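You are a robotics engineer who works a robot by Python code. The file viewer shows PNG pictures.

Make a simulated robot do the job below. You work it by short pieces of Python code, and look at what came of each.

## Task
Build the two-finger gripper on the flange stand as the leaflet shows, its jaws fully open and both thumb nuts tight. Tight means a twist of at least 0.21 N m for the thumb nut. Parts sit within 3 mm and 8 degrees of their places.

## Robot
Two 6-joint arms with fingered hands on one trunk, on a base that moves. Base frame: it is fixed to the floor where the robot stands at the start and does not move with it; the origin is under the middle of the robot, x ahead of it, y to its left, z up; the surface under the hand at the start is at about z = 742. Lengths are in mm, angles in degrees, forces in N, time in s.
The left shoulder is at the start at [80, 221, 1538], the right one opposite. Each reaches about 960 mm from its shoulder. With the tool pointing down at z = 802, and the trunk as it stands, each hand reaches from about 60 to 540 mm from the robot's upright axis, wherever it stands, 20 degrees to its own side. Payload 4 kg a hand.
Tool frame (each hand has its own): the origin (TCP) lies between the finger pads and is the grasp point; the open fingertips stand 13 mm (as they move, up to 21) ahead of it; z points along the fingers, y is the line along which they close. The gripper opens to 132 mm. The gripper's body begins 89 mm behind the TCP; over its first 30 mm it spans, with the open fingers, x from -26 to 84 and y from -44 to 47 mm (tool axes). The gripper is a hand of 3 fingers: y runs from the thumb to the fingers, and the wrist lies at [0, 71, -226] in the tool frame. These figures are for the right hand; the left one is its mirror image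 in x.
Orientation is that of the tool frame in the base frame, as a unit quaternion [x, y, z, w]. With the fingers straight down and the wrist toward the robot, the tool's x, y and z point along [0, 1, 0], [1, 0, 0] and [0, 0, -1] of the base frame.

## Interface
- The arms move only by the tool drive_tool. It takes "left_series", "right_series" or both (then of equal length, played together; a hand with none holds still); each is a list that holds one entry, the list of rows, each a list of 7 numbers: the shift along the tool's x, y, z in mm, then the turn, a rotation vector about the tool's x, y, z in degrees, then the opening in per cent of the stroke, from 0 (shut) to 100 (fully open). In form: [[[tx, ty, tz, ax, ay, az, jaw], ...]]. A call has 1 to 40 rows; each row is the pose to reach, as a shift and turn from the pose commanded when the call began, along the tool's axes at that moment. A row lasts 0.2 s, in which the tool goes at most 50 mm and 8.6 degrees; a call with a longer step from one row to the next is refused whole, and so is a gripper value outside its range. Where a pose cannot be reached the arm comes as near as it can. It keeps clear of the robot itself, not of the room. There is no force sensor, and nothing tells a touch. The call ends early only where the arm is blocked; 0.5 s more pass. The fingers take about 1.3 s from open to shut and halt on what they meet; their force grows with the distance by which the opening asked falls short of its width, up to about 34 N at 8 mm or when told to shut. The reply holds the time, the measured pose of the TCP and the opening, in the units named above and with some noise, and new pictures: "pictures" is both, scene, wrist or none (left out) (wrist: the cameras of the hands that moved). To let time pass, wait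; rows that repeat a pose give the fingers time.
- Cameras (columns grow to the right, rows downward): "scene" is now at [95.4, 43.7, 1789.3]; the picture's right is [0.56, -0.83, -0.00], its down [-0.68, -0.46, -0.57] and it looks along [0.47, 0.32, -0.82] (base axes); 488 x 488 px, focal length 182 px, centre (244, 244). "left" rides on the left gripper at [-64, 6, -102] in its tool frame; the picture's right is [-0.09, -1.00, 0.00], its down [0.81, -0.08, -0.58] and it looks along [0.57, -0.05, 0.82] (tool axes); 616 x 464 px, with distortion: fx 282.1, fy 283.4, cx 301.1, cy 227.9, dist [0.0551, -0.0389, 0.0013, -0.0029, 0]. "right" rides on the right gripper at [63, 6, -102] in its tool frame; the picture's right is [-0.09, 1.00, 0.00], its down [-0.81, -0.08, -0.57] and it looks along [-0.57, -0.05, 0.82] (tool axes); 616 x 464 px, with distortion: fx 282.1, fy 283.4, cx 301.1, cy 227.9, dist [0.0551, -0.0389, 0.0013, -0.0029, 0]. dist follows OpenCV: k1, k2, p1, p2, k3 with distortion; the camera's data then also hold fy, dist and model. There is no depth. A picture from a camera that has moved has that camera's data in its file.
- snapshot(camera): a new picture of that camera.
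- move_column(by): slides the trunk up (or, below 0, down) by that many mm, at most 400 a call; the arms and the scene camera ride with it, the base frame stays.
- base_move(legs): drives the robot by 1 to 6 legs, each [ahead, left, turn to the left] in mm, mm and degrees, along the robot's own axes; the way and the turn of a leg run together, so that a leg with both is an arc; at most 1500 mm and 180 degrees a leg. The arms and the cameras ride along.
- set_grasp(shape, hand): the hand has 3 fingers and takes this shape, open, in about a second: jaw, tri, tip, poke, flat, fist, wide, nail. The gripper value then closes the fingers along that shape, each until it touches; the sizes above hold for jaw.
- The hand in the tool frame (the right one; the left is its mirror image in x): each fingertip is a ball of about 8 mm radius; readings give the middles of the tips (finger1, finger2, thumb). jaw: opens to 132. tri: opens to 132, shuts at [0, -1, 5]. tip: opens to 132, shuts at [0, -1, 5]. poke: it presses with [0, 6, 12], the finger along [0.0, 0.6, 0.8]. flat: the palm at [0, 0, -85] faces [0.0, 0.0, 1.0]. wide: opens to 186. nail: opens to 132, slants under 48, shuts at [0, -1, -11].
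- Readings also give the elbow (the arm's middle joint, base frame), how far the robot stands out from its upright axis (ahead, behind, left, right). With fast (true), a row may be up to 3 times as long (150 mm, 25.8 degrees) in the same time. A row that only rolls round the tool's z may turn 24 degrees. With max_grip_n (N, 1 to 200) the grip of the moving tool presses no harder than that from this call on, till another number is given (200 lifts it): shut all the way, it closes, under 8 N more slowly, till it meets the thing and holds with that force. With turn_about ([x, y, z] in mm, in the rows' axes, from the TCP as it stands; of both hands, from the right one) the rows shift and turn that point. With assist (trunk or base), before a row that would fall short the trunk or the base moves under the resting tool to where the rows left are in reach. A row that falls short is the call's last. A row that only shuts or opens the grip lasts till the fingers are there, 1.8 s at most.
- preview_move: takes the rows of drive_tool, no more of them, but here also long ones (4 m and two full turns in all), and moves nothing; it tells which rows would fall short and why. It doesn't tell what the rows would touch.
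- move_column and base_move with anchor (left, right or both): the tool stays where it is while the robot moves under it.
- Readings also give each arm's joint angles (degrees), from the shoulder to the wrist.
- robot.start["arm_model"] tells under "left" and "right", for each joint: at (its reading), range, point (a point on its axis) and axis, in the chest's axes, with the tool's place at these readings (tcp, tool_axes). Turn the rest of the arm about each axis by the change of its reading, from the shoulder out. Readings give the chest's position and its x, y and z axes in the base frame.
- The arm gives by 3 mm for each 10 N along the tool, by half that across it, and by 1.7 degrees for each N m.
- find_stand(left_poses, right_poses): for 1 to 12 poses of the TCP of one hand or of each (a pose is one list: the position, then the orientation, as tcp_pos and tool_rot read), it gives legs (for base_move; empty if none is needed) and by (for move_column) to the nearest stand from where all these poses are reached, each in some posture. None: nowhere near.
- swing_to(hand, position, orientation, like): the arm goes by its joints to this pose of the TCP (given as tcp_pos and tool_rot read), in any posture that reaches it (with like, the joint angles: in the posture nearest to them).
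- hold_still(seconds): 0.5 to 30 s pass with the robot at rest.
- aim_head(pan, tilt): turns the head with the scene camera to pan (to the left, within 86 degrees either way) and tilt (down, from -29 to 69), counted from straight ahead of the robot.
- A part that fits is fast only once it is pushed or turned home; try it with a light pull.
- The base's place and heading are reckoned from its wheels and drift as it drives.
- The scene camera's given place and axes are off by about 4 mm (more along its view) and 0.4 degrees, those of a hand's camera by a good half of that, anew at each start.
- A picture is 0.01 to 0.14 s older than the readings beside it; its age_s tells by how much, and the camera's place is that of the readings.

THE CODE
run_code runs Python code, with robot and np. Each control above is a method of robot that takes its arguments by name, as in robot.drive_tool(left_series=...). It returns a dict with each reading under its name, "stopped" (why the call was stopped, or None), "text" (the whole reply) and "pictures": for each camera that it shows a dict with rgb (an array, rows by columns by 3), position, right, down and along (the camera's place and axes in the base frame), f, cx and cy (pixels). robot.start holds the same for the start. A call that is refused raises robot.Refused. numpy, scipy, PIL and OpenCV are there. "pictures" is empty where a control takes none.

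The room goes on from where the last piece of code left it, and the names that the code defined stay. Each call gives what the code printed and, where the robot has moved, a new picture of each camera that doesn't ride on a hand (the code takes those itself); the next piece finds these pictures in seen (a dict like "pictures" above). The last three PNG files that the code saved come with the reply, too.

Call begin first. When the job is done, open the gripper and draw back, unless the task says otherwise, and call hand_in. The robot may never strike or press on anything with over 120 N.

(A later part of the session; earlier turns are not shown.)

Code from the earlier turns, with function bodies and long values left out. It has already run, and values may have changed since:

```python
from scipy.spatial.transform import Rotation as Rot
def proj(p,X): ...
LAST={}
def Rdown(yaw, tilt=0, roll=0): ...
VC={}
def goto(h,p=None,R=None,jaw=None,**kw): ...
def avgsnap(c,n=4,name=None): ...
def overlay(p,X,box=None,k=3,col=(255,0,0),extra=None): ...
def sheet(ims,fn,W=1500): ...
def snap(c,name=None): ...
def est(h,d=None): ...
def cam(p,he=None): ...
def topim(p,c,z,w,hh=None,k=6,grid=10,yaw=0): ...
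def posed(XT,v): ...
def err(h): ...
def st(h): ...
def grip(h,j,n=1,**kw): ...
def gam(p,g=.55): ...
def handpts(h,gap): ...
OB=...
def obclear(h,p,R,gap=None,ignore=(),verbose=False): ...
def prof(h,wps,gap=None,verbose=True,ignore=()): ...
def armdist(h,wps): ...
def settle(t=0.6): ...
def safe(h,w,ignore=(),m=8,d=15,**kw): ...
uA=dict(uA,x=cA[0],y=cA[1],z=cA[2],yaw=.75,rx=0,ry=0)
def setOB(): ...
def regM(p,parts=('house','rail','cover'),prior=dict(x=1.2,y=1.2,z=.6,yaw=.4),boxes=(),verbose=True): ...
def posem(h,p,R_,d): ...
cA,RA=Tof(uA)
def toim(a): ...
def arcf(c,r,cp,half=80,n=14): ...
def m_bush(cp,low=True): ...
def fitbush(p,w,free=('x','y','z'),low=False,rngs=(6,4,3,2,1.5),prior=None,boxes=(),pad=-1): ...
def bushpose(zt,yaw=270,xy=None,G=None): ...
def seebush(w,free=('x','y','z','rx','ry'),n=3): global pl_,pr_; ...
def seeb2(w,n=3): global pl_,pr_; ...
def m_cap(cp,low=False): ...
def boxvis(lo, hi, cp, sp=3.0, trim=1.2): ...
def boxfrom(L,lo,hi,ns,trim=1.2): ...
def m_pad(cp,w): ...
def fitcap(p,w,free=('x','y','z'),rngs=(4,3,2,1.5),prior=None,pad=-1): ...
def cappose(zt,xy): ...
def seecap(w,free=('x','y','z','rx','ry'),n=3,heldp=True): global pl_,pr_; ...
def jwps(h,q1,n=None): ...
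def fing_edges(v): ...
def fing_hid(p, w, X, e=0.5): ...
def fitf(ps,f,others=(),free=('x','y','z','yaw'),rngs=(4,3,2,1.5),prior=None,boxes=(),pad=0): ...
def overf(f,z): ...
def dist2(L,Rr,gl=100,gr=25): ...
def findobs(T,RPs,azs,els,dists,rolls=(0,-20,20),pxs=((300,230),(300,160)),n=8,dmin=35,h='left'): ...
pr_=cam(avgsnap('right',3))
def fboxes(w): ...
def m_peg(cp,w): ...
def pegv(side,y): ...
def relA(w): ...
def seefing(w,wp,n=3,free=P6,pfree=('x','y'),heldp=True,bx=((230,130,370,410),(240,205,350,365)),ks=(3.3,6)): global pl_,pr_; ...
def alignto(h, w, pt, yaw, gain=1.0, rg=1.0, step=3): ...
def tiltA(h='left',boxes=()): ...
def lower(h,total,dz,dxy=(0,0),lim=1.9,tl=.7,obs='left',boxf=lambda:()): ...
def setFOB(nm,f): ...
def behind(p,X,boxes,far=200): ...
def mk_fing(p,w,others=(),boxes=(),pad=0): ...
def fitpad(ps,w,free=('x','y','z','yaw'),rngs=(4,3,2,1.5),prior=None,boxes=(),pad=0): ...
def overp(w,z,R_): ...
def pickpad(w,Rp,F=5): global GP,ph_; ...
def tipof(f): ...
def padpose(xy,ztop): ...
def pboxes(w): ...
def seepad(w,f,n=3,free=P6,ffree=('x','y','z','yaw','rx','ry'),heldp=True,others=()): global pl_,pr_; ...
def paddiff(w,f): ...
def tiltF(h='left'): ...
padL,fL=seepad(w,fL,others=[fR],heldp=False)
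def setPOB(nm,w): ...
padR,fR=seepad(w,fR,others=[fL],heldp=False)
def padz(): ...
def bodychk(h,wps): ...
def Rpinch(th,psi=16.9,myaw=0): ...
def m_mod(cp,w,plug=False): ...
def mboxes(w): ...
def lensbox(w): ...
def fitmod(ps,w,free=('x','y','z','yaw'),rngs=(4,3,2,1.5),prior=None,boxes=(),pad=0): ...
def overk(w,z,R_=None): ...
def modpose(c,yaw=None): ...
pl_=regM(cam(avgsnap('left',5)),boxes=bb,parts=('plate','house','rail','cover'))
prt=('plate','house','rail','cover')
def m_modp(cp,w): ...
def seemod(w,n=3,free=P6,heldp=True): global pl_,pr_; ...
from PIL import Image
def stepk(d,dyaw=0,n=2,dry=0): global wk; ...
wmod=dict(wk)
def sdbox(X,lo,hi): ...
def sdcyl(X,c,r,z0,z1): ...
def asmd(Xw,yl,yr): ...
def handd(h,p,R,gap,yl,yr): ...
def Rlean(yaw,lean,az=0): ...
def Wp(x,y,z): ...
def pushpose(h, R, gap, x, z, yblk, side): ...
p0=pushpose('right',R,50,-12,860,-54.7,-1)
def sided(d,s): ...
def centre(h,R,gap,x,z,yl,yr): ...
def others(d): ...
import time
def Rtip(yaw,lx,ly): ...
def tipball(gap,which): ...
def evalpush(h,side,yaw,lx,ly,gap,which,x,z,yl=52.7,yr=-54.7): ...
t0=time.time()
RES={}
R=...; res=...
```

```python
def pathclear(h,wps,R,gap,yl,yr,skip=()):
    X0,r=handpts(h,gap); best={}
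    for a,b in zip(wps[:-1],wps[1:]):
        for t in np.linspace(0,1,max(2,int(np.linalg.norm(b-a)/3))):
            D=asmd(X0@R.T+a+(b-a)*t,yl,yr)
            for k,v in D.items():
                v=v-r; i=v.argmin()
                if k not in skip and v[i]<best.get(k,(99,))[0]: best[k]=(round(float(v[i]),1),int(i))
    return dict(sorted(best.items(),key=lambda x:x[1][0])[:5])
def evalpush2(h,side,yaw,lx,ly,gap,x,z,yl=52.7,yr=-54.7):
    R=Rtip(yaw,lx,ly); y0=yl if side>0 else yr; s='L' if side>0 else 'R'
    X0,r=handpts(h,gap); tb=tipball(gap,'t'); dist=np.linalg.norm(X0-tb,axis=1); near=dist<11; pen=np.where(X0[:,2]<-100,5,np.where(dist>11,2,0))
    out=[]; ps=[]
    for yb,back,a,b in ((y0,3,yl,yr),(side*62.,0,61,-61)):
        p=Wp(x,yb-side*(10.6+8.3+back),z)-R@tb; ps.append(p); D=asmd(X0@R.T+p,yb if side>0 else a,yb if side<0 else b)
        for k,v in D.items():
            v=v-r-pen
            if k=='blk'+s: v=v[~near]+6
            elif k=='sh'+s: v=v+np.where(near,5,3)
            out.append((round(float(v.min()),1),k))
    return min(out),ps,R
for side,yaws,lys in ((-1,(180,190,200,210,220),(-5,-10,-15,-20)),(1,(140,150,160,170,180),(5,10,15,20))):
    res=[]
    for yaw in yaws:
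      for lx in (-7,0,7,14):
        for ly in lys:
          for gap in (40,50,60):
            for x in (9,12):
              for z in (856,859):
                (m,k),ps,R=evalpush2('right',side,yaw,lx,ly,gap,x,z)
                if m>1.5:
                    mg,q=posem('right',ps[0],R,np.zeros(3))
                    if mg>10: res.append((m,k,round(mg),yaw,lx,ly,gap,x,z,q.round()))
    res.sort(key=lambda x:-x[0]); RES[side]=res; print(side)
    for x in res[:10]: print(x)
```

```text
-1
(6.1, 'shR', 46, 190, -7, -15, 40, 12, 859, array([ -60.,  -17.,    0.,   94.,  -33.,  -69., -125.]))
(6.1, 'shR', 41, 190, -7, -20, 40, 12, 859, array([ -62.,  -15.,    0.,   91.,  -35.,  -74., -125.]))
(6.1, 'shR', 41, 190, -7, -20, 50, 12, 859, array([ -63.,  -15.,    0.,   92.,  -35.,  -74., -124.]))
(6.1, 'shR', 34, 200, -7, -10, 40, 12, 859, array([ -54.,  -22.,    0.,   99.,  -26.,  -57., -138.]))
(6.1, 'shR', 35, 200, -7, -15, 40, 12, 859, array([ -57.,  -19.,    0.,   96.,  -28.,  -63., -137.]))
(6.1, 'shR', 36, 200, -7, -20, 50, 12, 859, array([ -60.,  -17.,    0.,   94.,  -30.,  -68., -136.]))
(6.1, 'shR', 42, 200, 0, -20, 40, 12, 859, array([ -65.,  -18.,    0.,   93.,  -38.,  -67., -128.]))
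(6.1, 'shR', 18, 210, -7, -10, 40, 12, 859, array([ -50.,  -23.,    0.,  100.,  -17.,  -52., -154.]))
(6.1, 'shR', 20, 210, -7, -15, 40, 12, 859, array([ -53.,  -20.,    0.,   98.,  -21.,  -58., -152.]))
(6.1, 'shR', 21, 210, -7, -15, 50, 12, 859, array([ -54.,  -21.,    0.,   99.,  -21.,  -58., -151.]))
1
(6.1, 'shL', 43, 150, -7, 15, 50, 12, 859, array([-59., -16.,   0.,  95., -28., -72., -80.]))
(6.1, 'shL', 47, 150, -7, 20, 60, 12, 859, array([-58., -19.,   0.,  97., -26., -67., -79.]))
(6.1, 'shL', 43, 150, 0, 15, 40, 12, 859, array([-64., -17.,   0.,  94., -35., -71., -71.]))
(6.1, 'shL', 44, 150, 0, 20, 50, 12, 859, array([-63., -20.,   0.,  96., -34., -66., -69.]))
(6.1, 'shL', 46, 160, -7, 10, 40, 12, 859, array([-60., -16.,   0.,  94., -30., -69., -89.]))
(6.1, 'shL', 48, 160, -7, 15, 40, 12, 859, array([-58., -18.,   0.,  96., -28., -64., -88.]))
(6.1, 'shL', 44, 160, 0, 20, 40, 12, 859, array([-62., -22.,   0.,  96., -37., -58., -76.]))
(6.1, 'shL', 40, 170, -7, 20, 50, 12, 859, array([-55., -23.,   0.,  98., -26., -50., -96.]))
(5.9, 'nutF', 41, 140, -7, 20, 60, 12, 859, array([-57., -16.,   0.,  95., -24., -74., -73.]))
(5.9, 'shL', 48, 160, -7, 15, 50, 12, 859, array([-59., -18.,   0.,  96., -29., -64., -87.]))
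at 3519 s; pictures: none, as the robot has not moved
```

```python
(_,psR,RpR)=evalpush2('right',-1,190,-7,-15,40,12,857); (_,psL,RpL)=evalpush2('right',1,160,-7,15,40,12,857)
for ps,R,side in ((psR,RpR,-1),(psL,RpL,1)):
    for du in (8,12,16):
      for top in ((0,-side*15,95),(0,-side*28,95),(0,0,95)):
        a=ps[0]+[du,0,2]; print(side,du,top,pathclear('right',[a+top,a],R,40,52.7,-54.7))
RPs=[(ps[0]+dz,R,posem('right',ps[0]+dz,R,np.zeros(3))[1]) for ps,R in ((psR,RpR),(psL,RpL)) for dz in (np.zeros(3),np.array([10,0,95]))]
res=findobs(Wp(0,10,860),RPs,(110,125,140,155,170),(10,20,30),(200,240),n=14)
st('left')
```

```text
-1 8 (0, 15, 95) {'padR': (-0.7, 0), 'shR': (3.3, 0), 'blkR': (4.5, 0), 'rail': (7.5, 18), 'cover': (7.7, 0)}
-1 8 (0, 28, 95) {'padR': (1.3, 0), 'blkR': (4.5, 0), 'shR': (5.4, 0), 'rail': (7.5, 18), 'cover': (7.7, 0)}
-1 8 (0, 0, 95) {'padR': (-0.7, 0), 'shR': (2.7, 0), 'blkR': (4.5, 0), 'rail': (7.5, 18), 'cover': (7.7, 0)}
-1 12 (0, 15, 95) {'padR': (3.3, 0), 'blkR': (6.8, 0), 'shR': (7.2, 0), 'rail': (7.5, 18), 'cover': (7.6, 0)}
-1 12 (0, 28, 95) {'padR': (4.7, 0), 'blkR': (6.8, 0), 'rail': (7.5, 18), 'cover': (7.6, 0), 'nutF': (7.8, 4)}
-1 12 (0, 0, 95) {'padR': (3.3, 0), 'shR': (6.7, 0), 'blkR': (6.8, 0), 'rail': (7.5, 18), 'cover': (7.6, 0)}
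-1 16 (0, 15, 95) {'padR': (4.1, 19), 'blkR': (4.4, 19), 'shR': (7.3, 19), 'nutF': (7.4, 3), 'cover': (7.6, 0)}
-1 16 (0, 28, 95) {'padR': (4.0, 19), 'blkR': (4.4, 19), 'shR': (7.3, 19), 'nutF': (7.4, 3), 'cover': (7.6, 0)}
-1 16 (0, 0, 95) {'blkR': (4.4, 19), 'padR': (6.9, 19), 'shR': (7.3, 19), 'nutF': (7.4, 3), 'cover': (7.6, 0)}
1 8 (0, -15, 95) {'padL': (-0.6, 0), 'shL': (3.4, 0), 'blkL': (4.3, 0), 'nutF': (6.0, 6), 'cover': (6.3, 0)}
1 8 (0, -28, 95) {'padL': (1.4, 0), 'blkL': (4.3, 0), 'shL': (5.5, 0), 'nutF': (6.0, 6), 'cover': (6.3, 0)}
1 8 (0, 0, 95) {'padL': (-0.7, 0), 'shL': (2.7, 0), 'blkL': (4.3, 0), 'nutF': (6.0, 6), 'cover': (6.3, 0)}
1 12 (0, -15, 95) {'padL': (3.4, 0), 'nutF': (5.2, 4), 'blkL': (5.4, 38), 'cover': (6.4, 0), 'shL': (7.2, 0)}
1 12 (0, -28, 95) {'padL': (3.8, 38), 'nutF': (5.2, 4), 'blkL': (5.4, 38), 'cover': (6.4, 0), 'shL': (7.3, 38)}
1 12 (0, 0, 95) {'padL': (3.3, 0), 'nutF': (5.2, 4), 'blkL': (5.4, 38), 'cover': (6.4, 0), 'shL': (6.7, 0)}
1 16 (0, -15, 95) {'blkL': (2.6, 38), 'shL': (3.4, 38), 'padL': (3.6, 38), 'nutF': (5.0, 4), 'cover': (6.4, 0)}
1 16 (0, -28, 95) {'padL': (-0.1, 38), 'blkL': (2.6, 38), 'shL': (3.4, 38), 'nutF': (5.0, 4), 'cover': (6.4, 0)}
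1 16 (0, 0, 95) {'blkL': (2.6, 38), 'shL': (3.4, 38), 'nutF': (5.0, 4), 'cover': (6.4, 0), 'padL': (7.3, 0)}
29 35 (110, 10, 240, -20, (300, 230)) [677. 133. 875.] [  22.  -37.    0.   96. -128.   44.  -12.]
25 48 (110, 10, 240, 0, (300, 230)) [679. 134. 874.] [  30.  -41.    0.   94. -102.   43.  -53.]
23 54 (110, 10, 240, 20, (300, 230)) [681. 134. 874.] [ -42.  -43.    0.   87. -138.  -32.   13.]
23 47 (110, 10, 240, 20, (300, 160)) [675. 129. 902.] [ -71.  -43.    0.   83. -122.  -54.   20.]
22 36 (110, 30, 240, 20, (300, 230)) [686. 123. 915.] [-76. -44.   0. 108. -70. -55. -53.]
21 39 (125, 10, 240, -20, (300, 230)) [649. 118. 875.] [-35. -45.   0.  98. -47. -16. -44.]
19 36 (110, 20, 240, 20, (300, 160)) [678. 120. 922.] [ -73.  -47.    0.   97. -104.  -47.   -4.]
18 39 (125, 10, 240, 0, (300, 160)) [655. 118. 903.] [  9. -48.   0.  90. -45.  29. -80.]
8 37 (155, 10, 240, -20, (300, 160)) [618.  79. 901.] [ 48. -58.   0.  89. -61.  32. -60.]
left p [629.06 140.52 833.68] err [ 1.74  0.97 -0.34] [ 0.08 -0.19  0.03] gap 73.4 q [ -65  -37    0   63 -146  -56   38]
at 3519 s; pictures: none, as the robot has not moved
```

```python
OB['mod']=(644,667,-4,27,817)
print(obclear('left',*est('left'),gap=132,verbose=True), obclear('left',*est('left'),gap=100))
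(m_,psR,RpR)=evalpush2('right',-1,190,-7,-18,50,12,857); print(m_); (m_,psL,RpL)=evalpush2('right',1,152,-7,16,50,12,857); print(m_)
for ps,R,side in ((psR,RpR,-1),(psL,RpL,1)):
    for du in (14,17,20):
      for top in ((0,-side*10,95),(0,0,95)):
        a=ps[0]+[du,0,2]; print(side,du,top,pathclear('right',[a+top,a],R,50,52.7,-54.7))
p,R=est('right'); topR=psR[0]+[17,0,102]
w=[(np.array([615,0,930.]),R,None),(np.array([650,-10,965.]),Rdown(125),None),(topR,RpR,None)]
print(prof('right',w,gap=50),armdist('right',w),bodychk('right',w))
w=[(np.array([630,5,930.]),Rdown(120),None),(np.array([665,-10,965.]),Rdown(150),None),(topR,RpR,None)]
print(prof('right',w,gap=50),armdist('right',w),bodychk('right',w))
```

```text
{}
(np.float64(46.89283930153101), 'table') (np.float64(45.14683498488159), 'rail')
(5.5, 'rail')
(4.9, 'cover')
-1 14 (0, 10, 95) {'padR': (5.2, 0), 'nutF': (7.1, 4), 'cover': (7.6, 0), 'rail': (7.7, 18), 'blkR': (8.2, 0)}
-1 14 (0, 0, 95) {'padR': (5.3, 0), 'nutF': (7.1, 4), 'cover': (7.6, 0), 'rail': (7.7, 18), 'blkR': (8.2, 0)}
-1 17 (0, 10, 95) {'nutF': (6.9, 4), 'cover': (7.6, 0), 'padR': (8.2, 0), 'rail': (8.6, 18), 'nutN': (10.1, 38)}
-1 17 (0, 0, 95) {'nutF': (6.9, 4), 'cover': (7.6, 0), 'padR': (8.3, 0), 'rail': (8.6, 18), 'nutN': (10.1, 38)}
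-1 20 (0, 10, 95) {'nutF': (6.8, 3), 'cover': (7.6, 0), 'rail': (10.1, 18), 'nutN': (10.2, 38), 'padR': (10.3, 19)}
-1 20 (0, 0, 95) {'nutF': (6.8, 3), 'cover': (7.6, 0), 'rail': (10.1, 18), 'nutN': (10.2, 38), 'blkR': (10.7, 19)}
1 14 (0, -10, 95) {'nutF': (4.6, 4), 'padL': (5.3, 0), 'cover': (6.4, 0), 'rail': (7.2, 18), 'blkL': (8.0, 0)}
1 14 (0, 0, 95) {'nutF': (4.6, 4), 'padL': (5.3, 0), 'cover': (6.4, 0), 'rail': (7.2, 18), 'blkL': (8.0, 0)}
1 17 (0, -10, 95) {'nutF': (4.4, 4), 'cover': (6.4, 0), 'rail': (8.0, 18), 'padL': (8.3, 0), 'blkL': (8.9, 38)}
1 17 (0, 0, 95) {'nutF': (4.4, 4), 'cover': (6.4, 0), 'rail': (8.0, 18), 'padL': (8.3, 0), 'blkL': (8.9, 38)}
1 20 (0, -10, 95) {'nutF': (4.4, 3), 'cover': (6.4, 0), 'blkL': (7.5, 38), 'shL': (8.6, 38), 'rail': (9.5, 18)}
1 20 (0, 0, 95) {'nutF': (4.4, 3), 'cover': (6.4, 0), 'blkL': (7.5, 38), 'shL': (8.6, 38), 'rail': (9.5, 18)}
margin -5.4 leaflet 168 obst 26 j6 84 q [ -59.  -18.    0.  111.  -32.  -84. -136.]
-21.61338697630424 88.09897270581057 99
margin -1.3 leaflet 168 obst 25 j6 84 q [ -59.  -18.    0.  111.  -32.  -84. -136.]
-5.101408659226479 85.43568929111368 99
at 3519 s; pictures: none, as the robot has not moved
```

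```python
cands=[[(np.array([606,5,880.]),Rdown(122),None),(np.array([615,0,920.]),Rdown(145),None),(np.array([640,-10,965.]),Rdown(165),None),(topR,RpR,None)],
       [(np.array([604,8,880.]),Rdown(125),None),(np.array([606,0,930.]),Rdown(150),None),(np.array([630,-10,970.]),Rdown(170),None),(topR,RpR,None)]]
for w in cands: print(prof('right',w,gap=50),armdist('right',w),bodychk('right',w))
q1=posem('right',np.array([630,-10,970.]),Rdown(170),np.zeros(3))[1]; w=jwps('right',q1); print(prof('right',w,gap=50),armdist('right',w))
```

```text
margin 2.6 leaflet 168 obst 25 j6 84 q [ -59.  -18.    0.  111.  -32.  -84. -136.]
10.484222336786104 79.59309859710719 99
margin 2.8 leaflet 168 obst 26 j6 84 q [ -59.  -18.    0.  111.  -32.  -84. -136.]
11.074789472515647 78.7407741023234 99
margin 3.3 leaflet 224 obst 43 j6 93 q [-83. -28.   0. 119. -40. -93. -88.]
13.09669950558714 79.9535491905464
at 3519 s; pictures: none, as the robot has not moved
```

```python
grip('left',100,n=3); grip('right',50/1.32,n=2,max_grip_n=6)
safe('right',cands[1],step=15,astep=5); settle(.8); st('right')
def seejaws(n=3,cams=('right','left'),free=('x','y','z','yaw'),hw=(110,70),ks=(4,6),guess=None):
    global fL,fR,pr_,pl_
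    a,b=dict(fL),dict(fR)
    if guess is not None: a['y']+=guess[0]; b['y']+=guess[1]
    bb=fboxes(a)+fboxes(b)+[(wmod,(-12,-16,-7),(12,16,33))]
    pr_=regM(cam(avgsnap('right',n)),verbose=False,boxes=bb,parts=prt); pl_=regM(cam(avgsnap('left',n)),verbose=False,boxes=bb,parts=prt); ps=[dict(right=pr_,left=pl_)[c] for c in cams]
    pb=[(f,(-12.5,10,57),(12.5,28,81)) for f in (a,b)]
    pri=dict(x=.7,z=.5,yaw=1)
    a,ma=fitf(ps,a,others=[b],free=free,rngs=(4,3,2,1.5),boxes=pb,prior=pri); b,mb=fitf(ps,b,others=[a],free=free,rngs=(4,3,2,1.5),boxes=pb,prior=pri); ims=[]
    for q,m1,m2,k,h_ in zip(ps,ma,mb,ks,hw):
        uv=proj(q,Wp(0,0,865)); ims.append(overlay(gam(q,.6),posed(m1(a),a)[0],k=k,box=(int(uv[0])-h_,int(uv[1])-h_,int(uv[0])+h_,int(uv[1])+h_),extra=posed(m2(b),b)[0]))
    sheet(ims,'a.png',1900); print('L',relA(a),'R',relA(b),'shifts',pr_['shift'].round(1),pl_['shift'].round(1)); return a,b
a,b=seejaws(hw=(150,100),ks=(3,4.5))
```

```text
margin 2.8 leaflet 168 obst 26 j6 84 q [ -59.  -18.    0.  111.  -32.  -84. -136.]
armdist 86
right p [718.13 -25.62 968.91] err [ 1.12  0.22 -0.08] [-0.14 -0.31  0.1 ] gap 48.6 q [ -59  -18    0  112  -33  -85 -136]
right p [717.49 -26.3  968.61] err [ 0.48 -0.46 -0.38] [-0.23 -0.37  0.11] gap 48.6 q [ -59  -18    0  112  -33  -85 -136]
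{'x': 721.23, 'y': 62.69, 'z': 841.79, 'yaw': 179.06} [(51, 0.29, 0.84), (79, 0.32, 0.67)]
{'x': 719.12, 'y': -44.16, 'z': 841.61, 'yaw': -0.72} [(66, 0.12, 0.88), (59, 0.29, 0.81)]
L [  0.15  52.08 841.79] R [ -0.74 -54.79 841.61] shifts [-0.9  0.8  0.5] [-0.2 -0.1  1.1]
at 3526 s; pictures: scene, a.png
```

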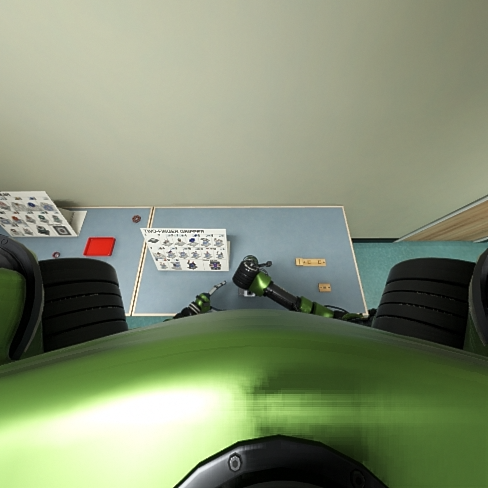

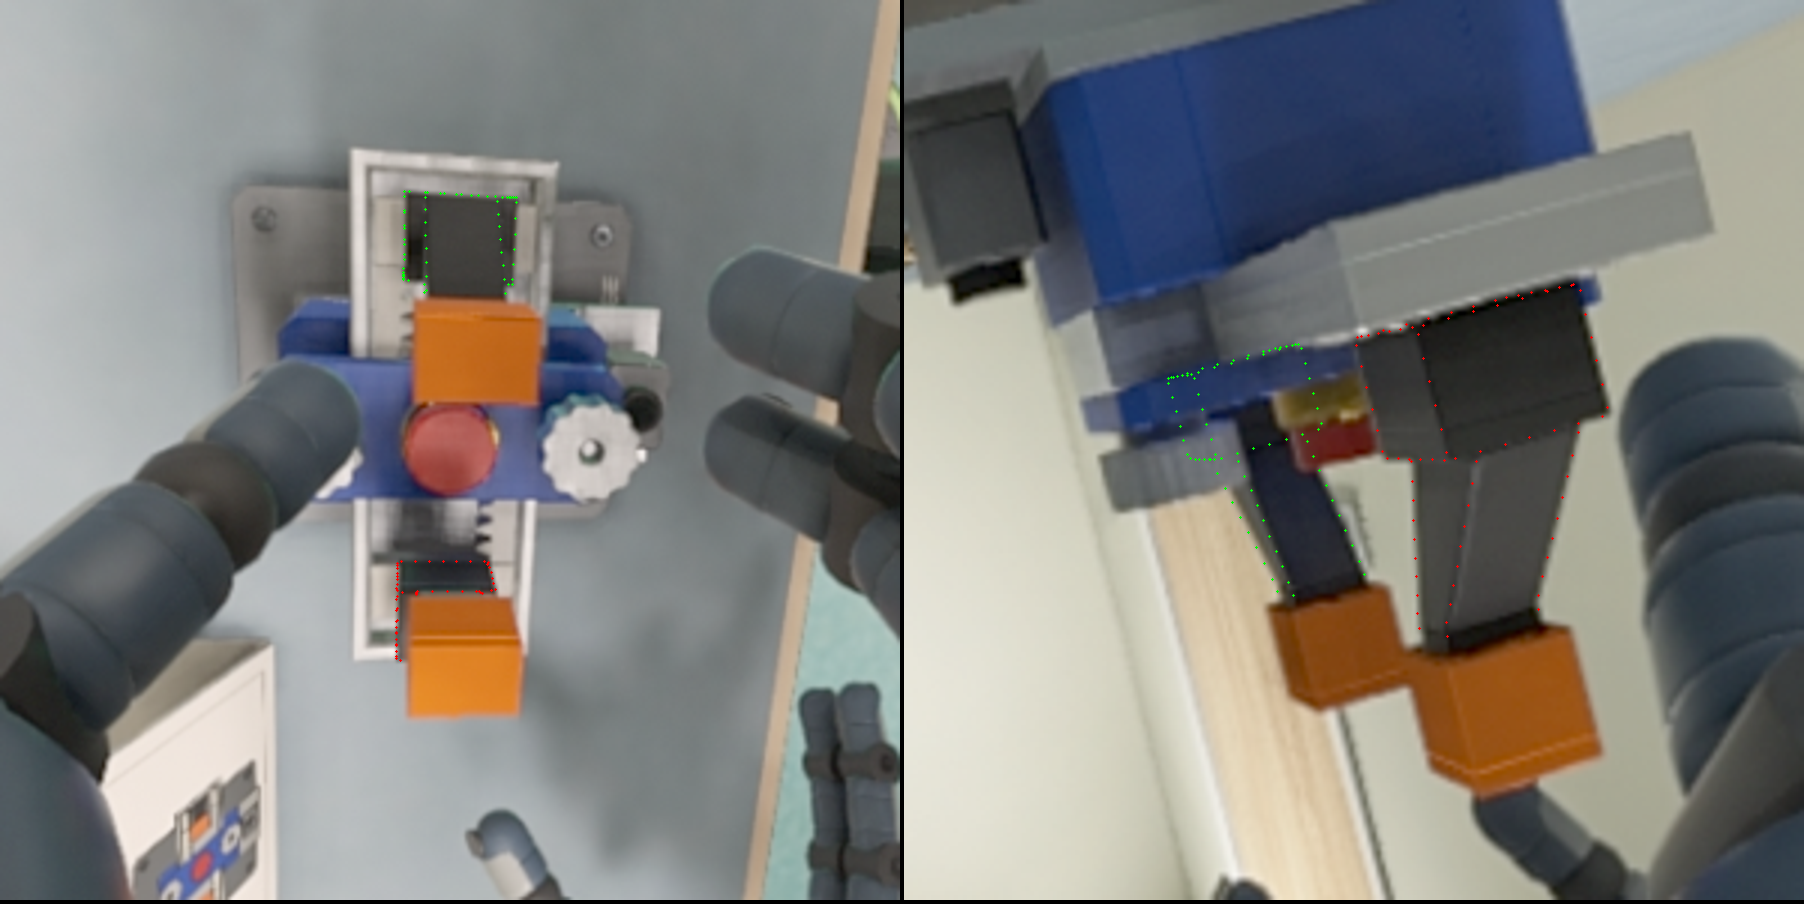

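```python
fL['y']=a['y']; fR['y']=b['y']
print(pr_['position'])
ims=[topim(pr_,Wp(0,-60,0),z,34,22,k=12,grid=5,yaw=uA['yaw']+90) for z in (840.5,)]
ims+=[topim(pr_,Wp(0,60,0),z,34,22,k=12,grid=5,yaw=uA['yaw']+90) for z in (840.5,)]
sheet(ims,'a.png',1900)
```

```text
[ 734.73  -55.58 1080.55]
at 3526 s; pictures: a.png
```

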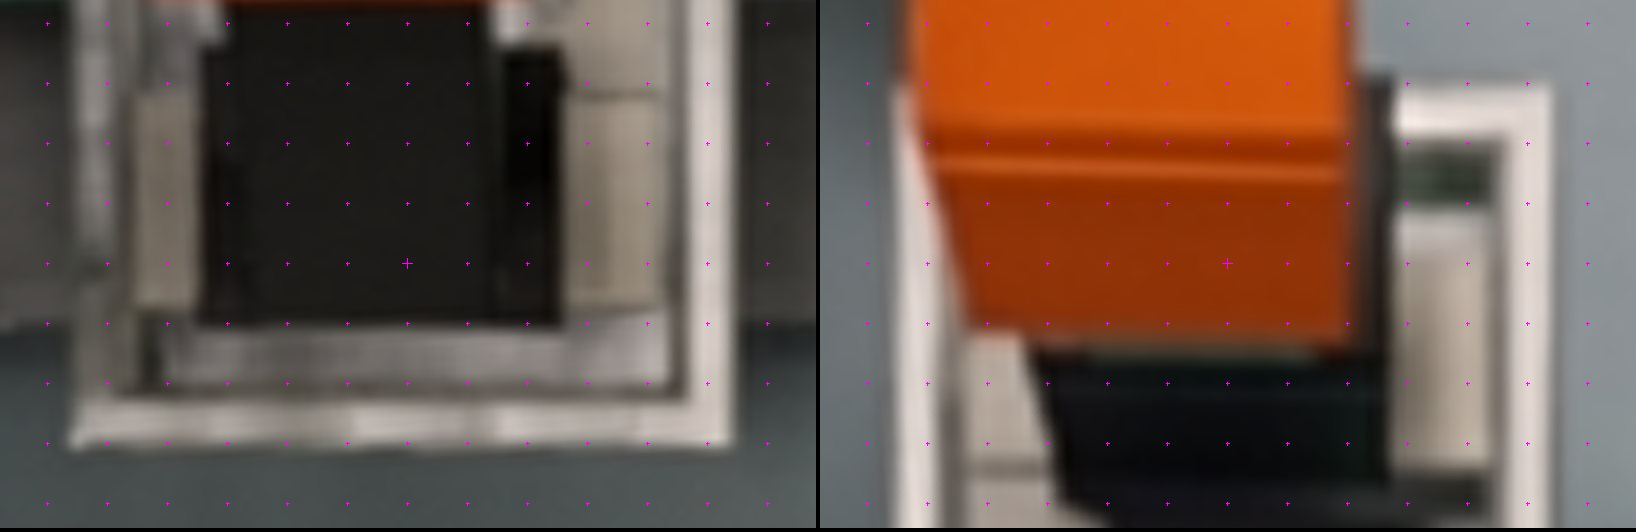

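```python
sh=pr_['shift']; off=-np.array([sh[0],sh[1],0])*.7
lowR=psR[0]+[17,0,2]+off
goto('right',lowR+[0,0,60],RpR,step=10); settle(.6)
def quick(h='right'):
    p=cam(snap('right')); q=cam(snap('left'))
    uv=proj(q,Wp(0,0,870)); 
    sheet([Image.fromarray(gam(p,.7)['rgb']).resize((1078,812),Image.BICUBIC),Image.fromarray(gam(q,.7)['rgb']).crop((int(uv[0])-120,int(uv[1])-100,int(uv[0])+80,int(uv[1])+103)).resize((800,812),Image.BICUBIC).rotate(180)],'a.png',1900)
    print({k:v for k,v in handd('right',*est('right'),LAST['right_finger_gap'],relA(fL)[1],relA(fR)[1]).items() if v<12})
quick()
```

```text
right p [717.13 -25.53 929.99] err [-0.49  0.89  0.99] [0.3  0.08 0.07] gap 48.6 q [ -59  -18    0  106  -33  -79 -133]
{'padR': 7.4}
at 3528 s; pictures: scene, a.png
```

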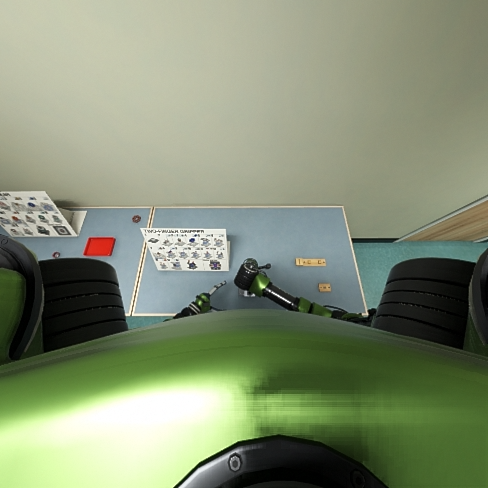

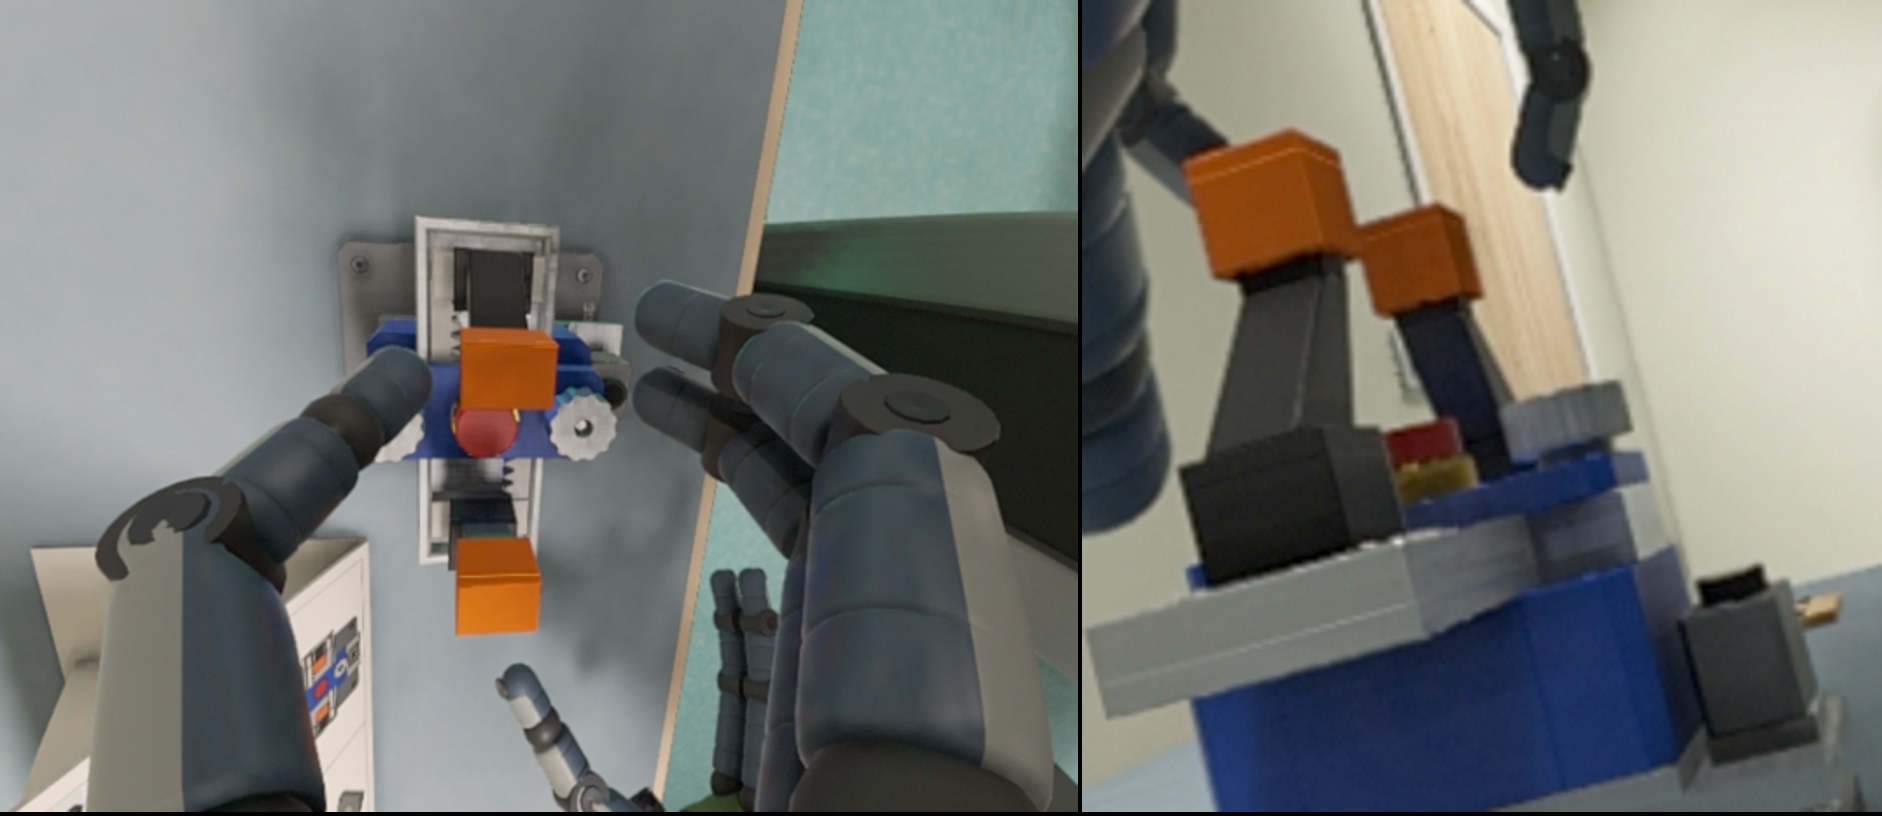

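```python
goto('right',lowR+[1,0,20],RpR,step=7,s=False); settle(.6)
quick()
```

```text
right p [718.46 -25.9  890.7 ] err [-0.17  0.52  1.71] [0.26 0.11 0.08] gap 48.6 q [ -59  -16    0   98  -33  -74 -130]
{}
at 3530 s; pictures: scene, a.png
```

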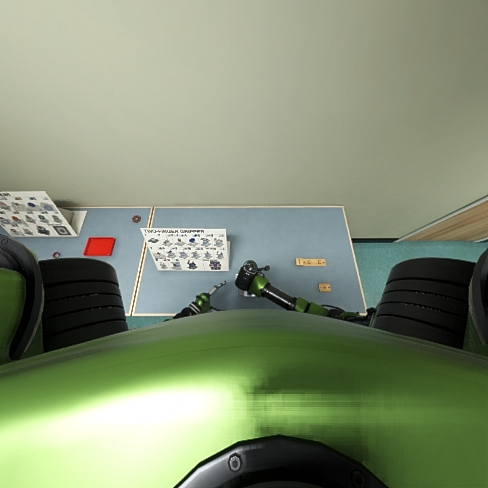

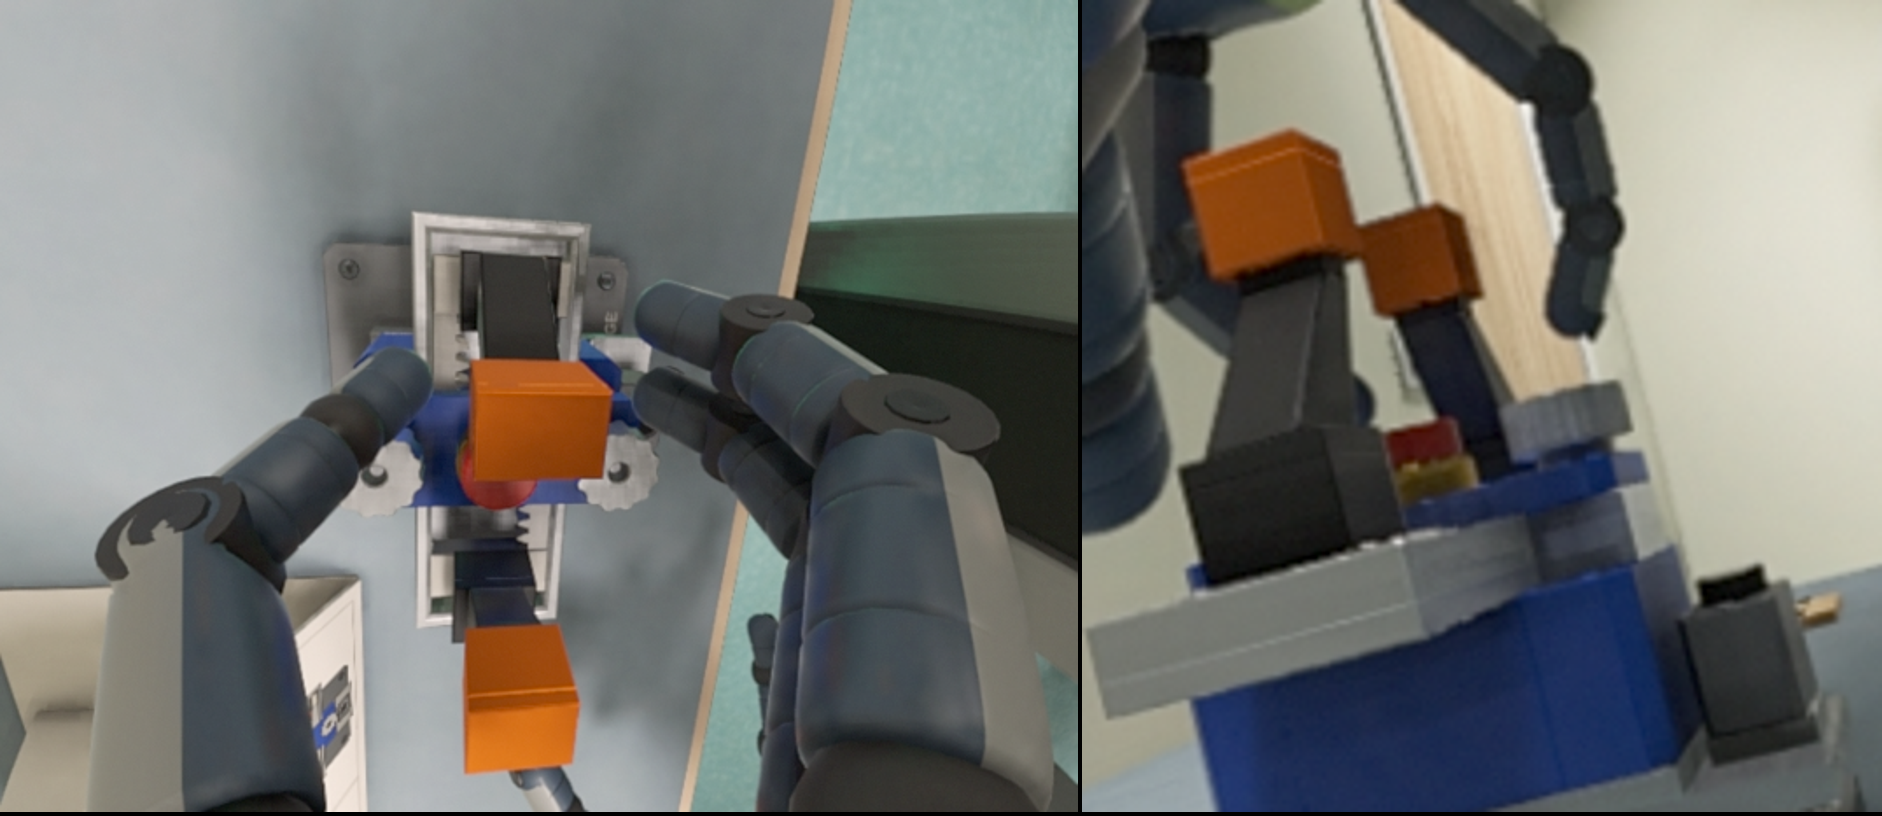

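```python
goto('right',lowR+[0,0,0],RpR,step=4,s=False); settle(.6)
def thumbA():
    tp,tR=est('right'); X=tp+tR@np.array(LAST['right_fingertips'])[2]; c0,c1,dR=pr_['fix']; X=c0+dR@(X-c1); return (RA.T@(X-np.r_[cA[:2],0])).round(1)
a,b=seejaws(hw=(150,100),ks=(3,4.5)); print('thumb',thumbA())
print({k:v for k,v in handd('right',*est('right'),LAST['right_finger_gap'],relA(fL)[1],relA(fR)[1]).items() if v<12})
```

```text
right p [717.37 -25.79 869.54] err [-0.25  0.63  0.55] [0.22 0.16 0.16] gap 48.6 q [ -59  -16    0   93  -34  -71 -127]
{'x': 722.19, 'y': 61.13, 'z': 841.76, 'yaw': 179.21} [(50, 0.5, 0.6), (76, 0.44, 0.61)]
{'x': 719.87, 'y': -43.77, 'z': 841.88, 'yaw': -0.77} [(70, 0.3, 0.73), (51, 0.36, 0.71)]
L [  1.12  50.53 841.76] R [  0.01 -54.39 841.88] shifts [-0.2  0.3  1.1] [-0.2 -0.2  1.1]
thumb [ 28.8 -31.3 861.7]
{'rail': 9.0, 'cover': 7.5, 'nutN': 9.6, 'nutF': 6.6, 'blkR': 10.8}
at 3533 s; pictures: scene, a.png
```

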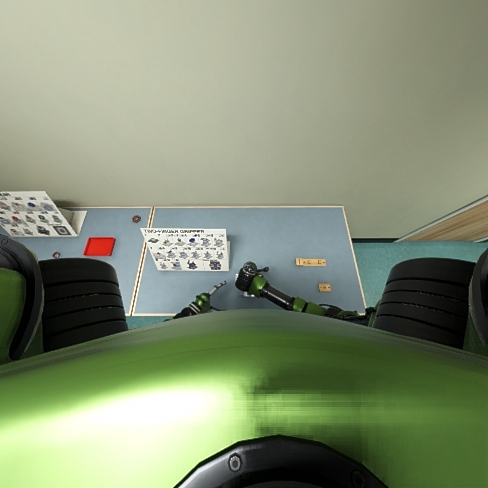

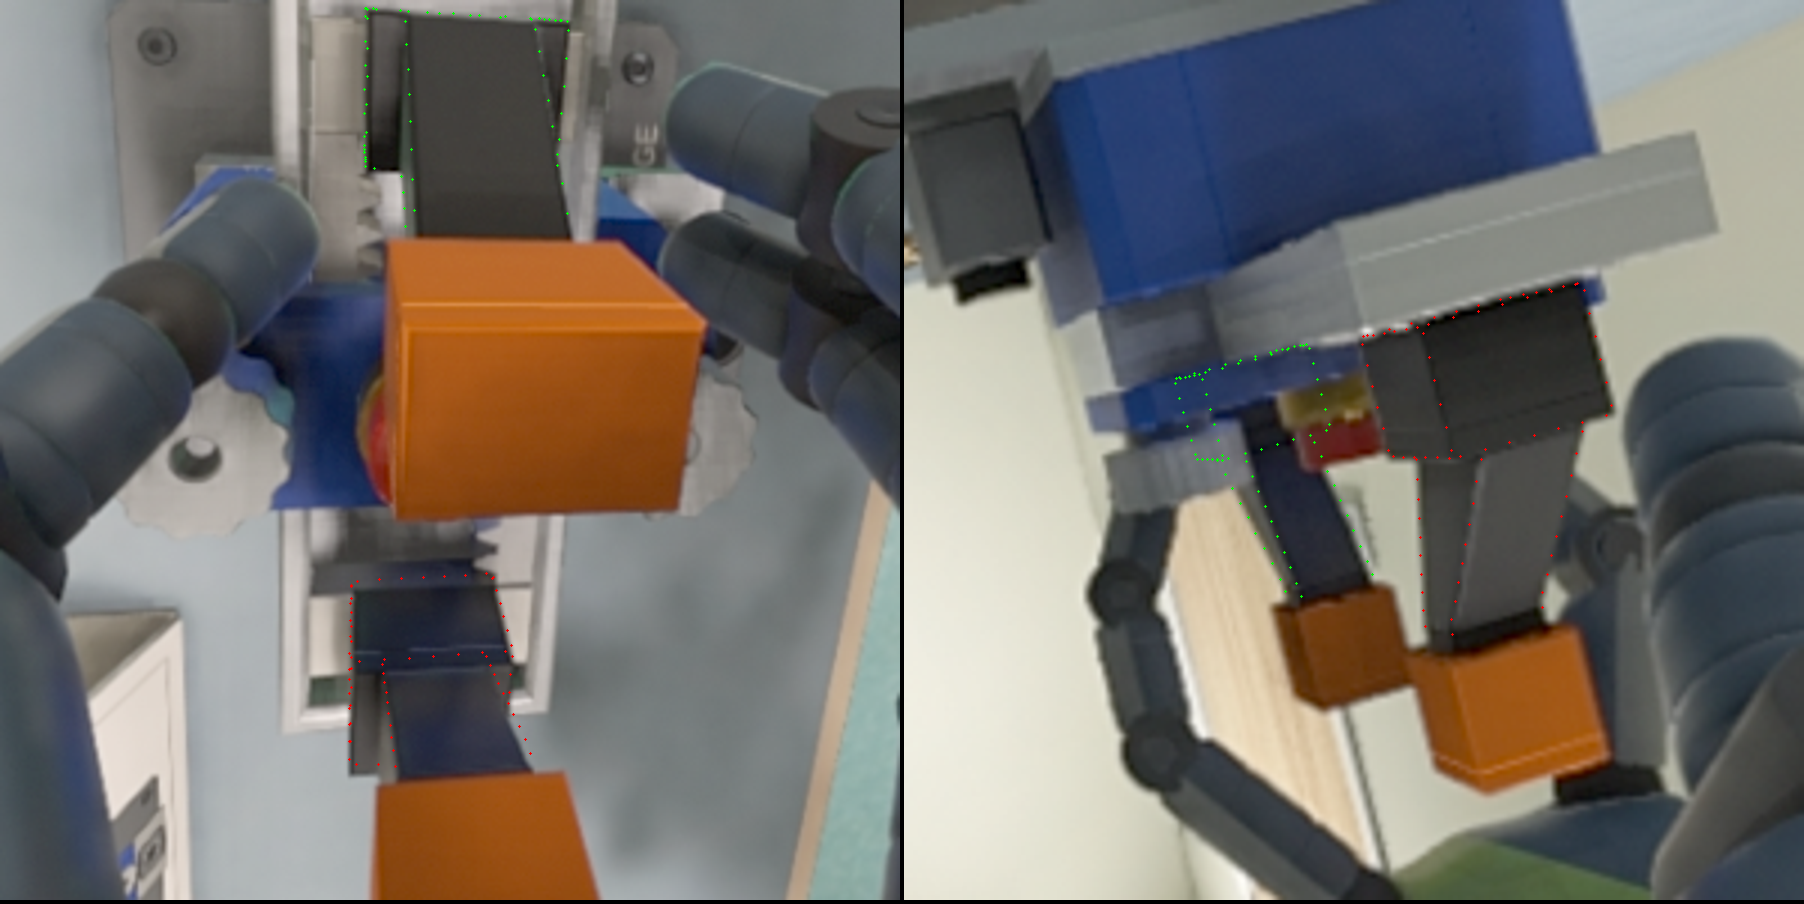

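```python
def gapview(n=2,ref=None):
    global pr_,pl_
    bb=fboxes(fL)+fboxes(fR)+[(f,(-12.5,10,57),(12.5,28,81)) for f in (fL,fR)]+[(wmod,(-12,-16,-7),(12,16,33))]
    pr_=regM(cam(avgsnap('right',n)),verbose=False,boxes=bb,parts=prt); pl_=regM(cam(avgsnap('left',n)),verbose=False,boxes=bb,parts=prt)
    uv=proj(pl_,Wp(0,20,865))
    ims=[topim(gam(pr_,.8),Wp(0,y,0),840.3,34,26,k=9,grid=5,yaw=uA['yaw']+90) for y in (-55,55)]
    ims.append(Image.fromarray(gam(pl_,.7)['rgb']).crop((int(uv[0])-85,int(uv[1])-65,int(uv[0])+55,int(uv[1])+60)).resize((560,500),Image.BICUBIC).rotate(180))
    ims.append(Image.fromarray(gam(pr_,.7)['rgb']).resize((924,696),Image.BICUBIC))
    sheet(ims,'a.png',1900); print('thumb',thumbA(),'err',[x.round(1) for x in err('right')],'tiltA',tiltA('left',bb).round(2),'shift',pr_['shift'].round(1))
def movA(d,step=1.5):
    p,R=VC['right']; goto('right',p+RA@np.array(d,float),R,s=False,quiet=True,step=step); settle(.5)
movA((-17,-.5,-4),step=3); gapview(); 
```

```text
thumb [ 10.6 -32.7 858. ] err [array([-0.3,  0.7,  0.8]), array([0.3, 0.1, 0.2])] tiltA [ 0.15 -0.33] shift [-1.3 -0.4  1.1]
at 3535 s; pictures: scene, a.png
```

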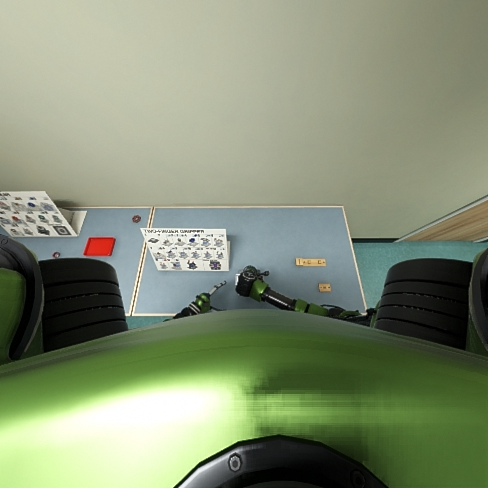

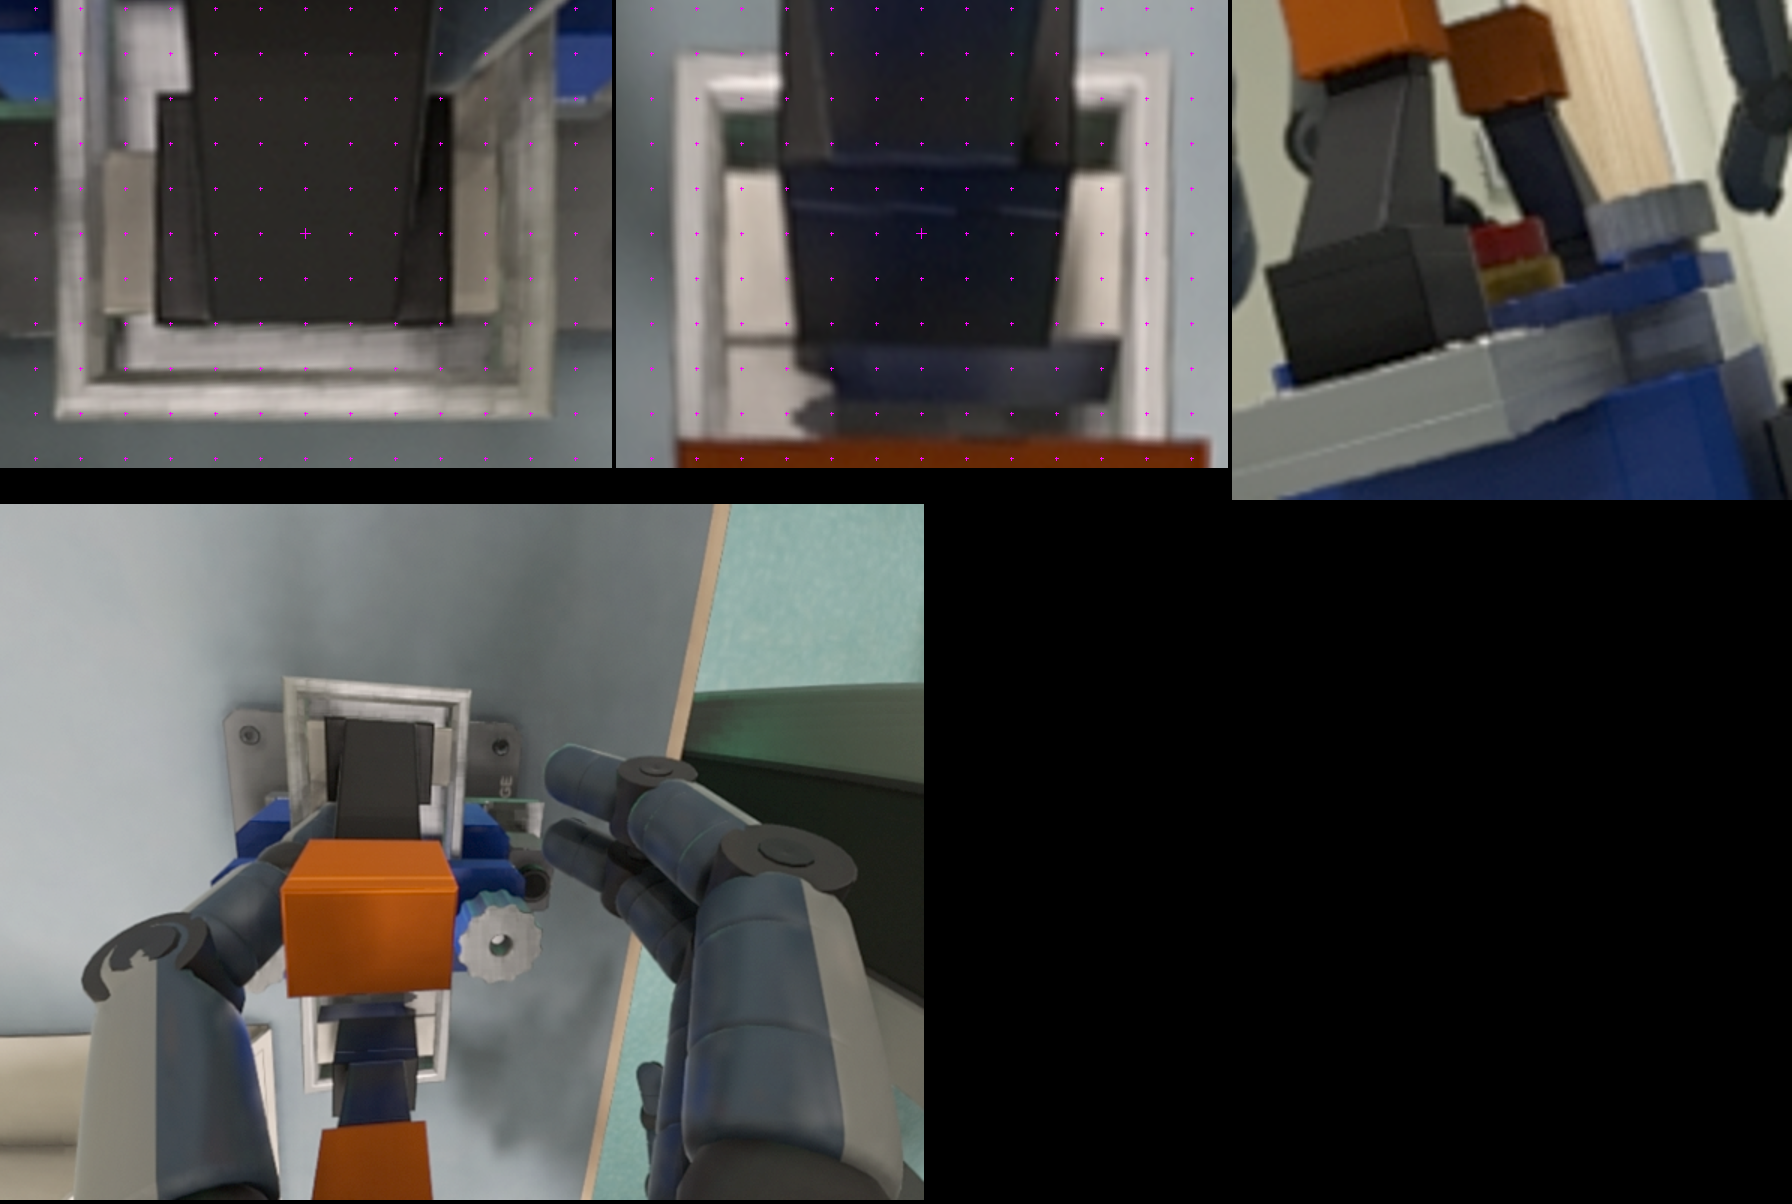

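```python
movA((.5,-5,-.5),step=1.25); gapview(); 
```

```text
thumb [ 11.5 -36.4 857.2] err [array([-0.4,  0.8,  0.2]), array([0.2, 0.1, 0.2])] tiltA [ 0.19 -0.23] shift [-0.7  0.8  1.4]
at 3537 s; pictures: scene, a.png
```

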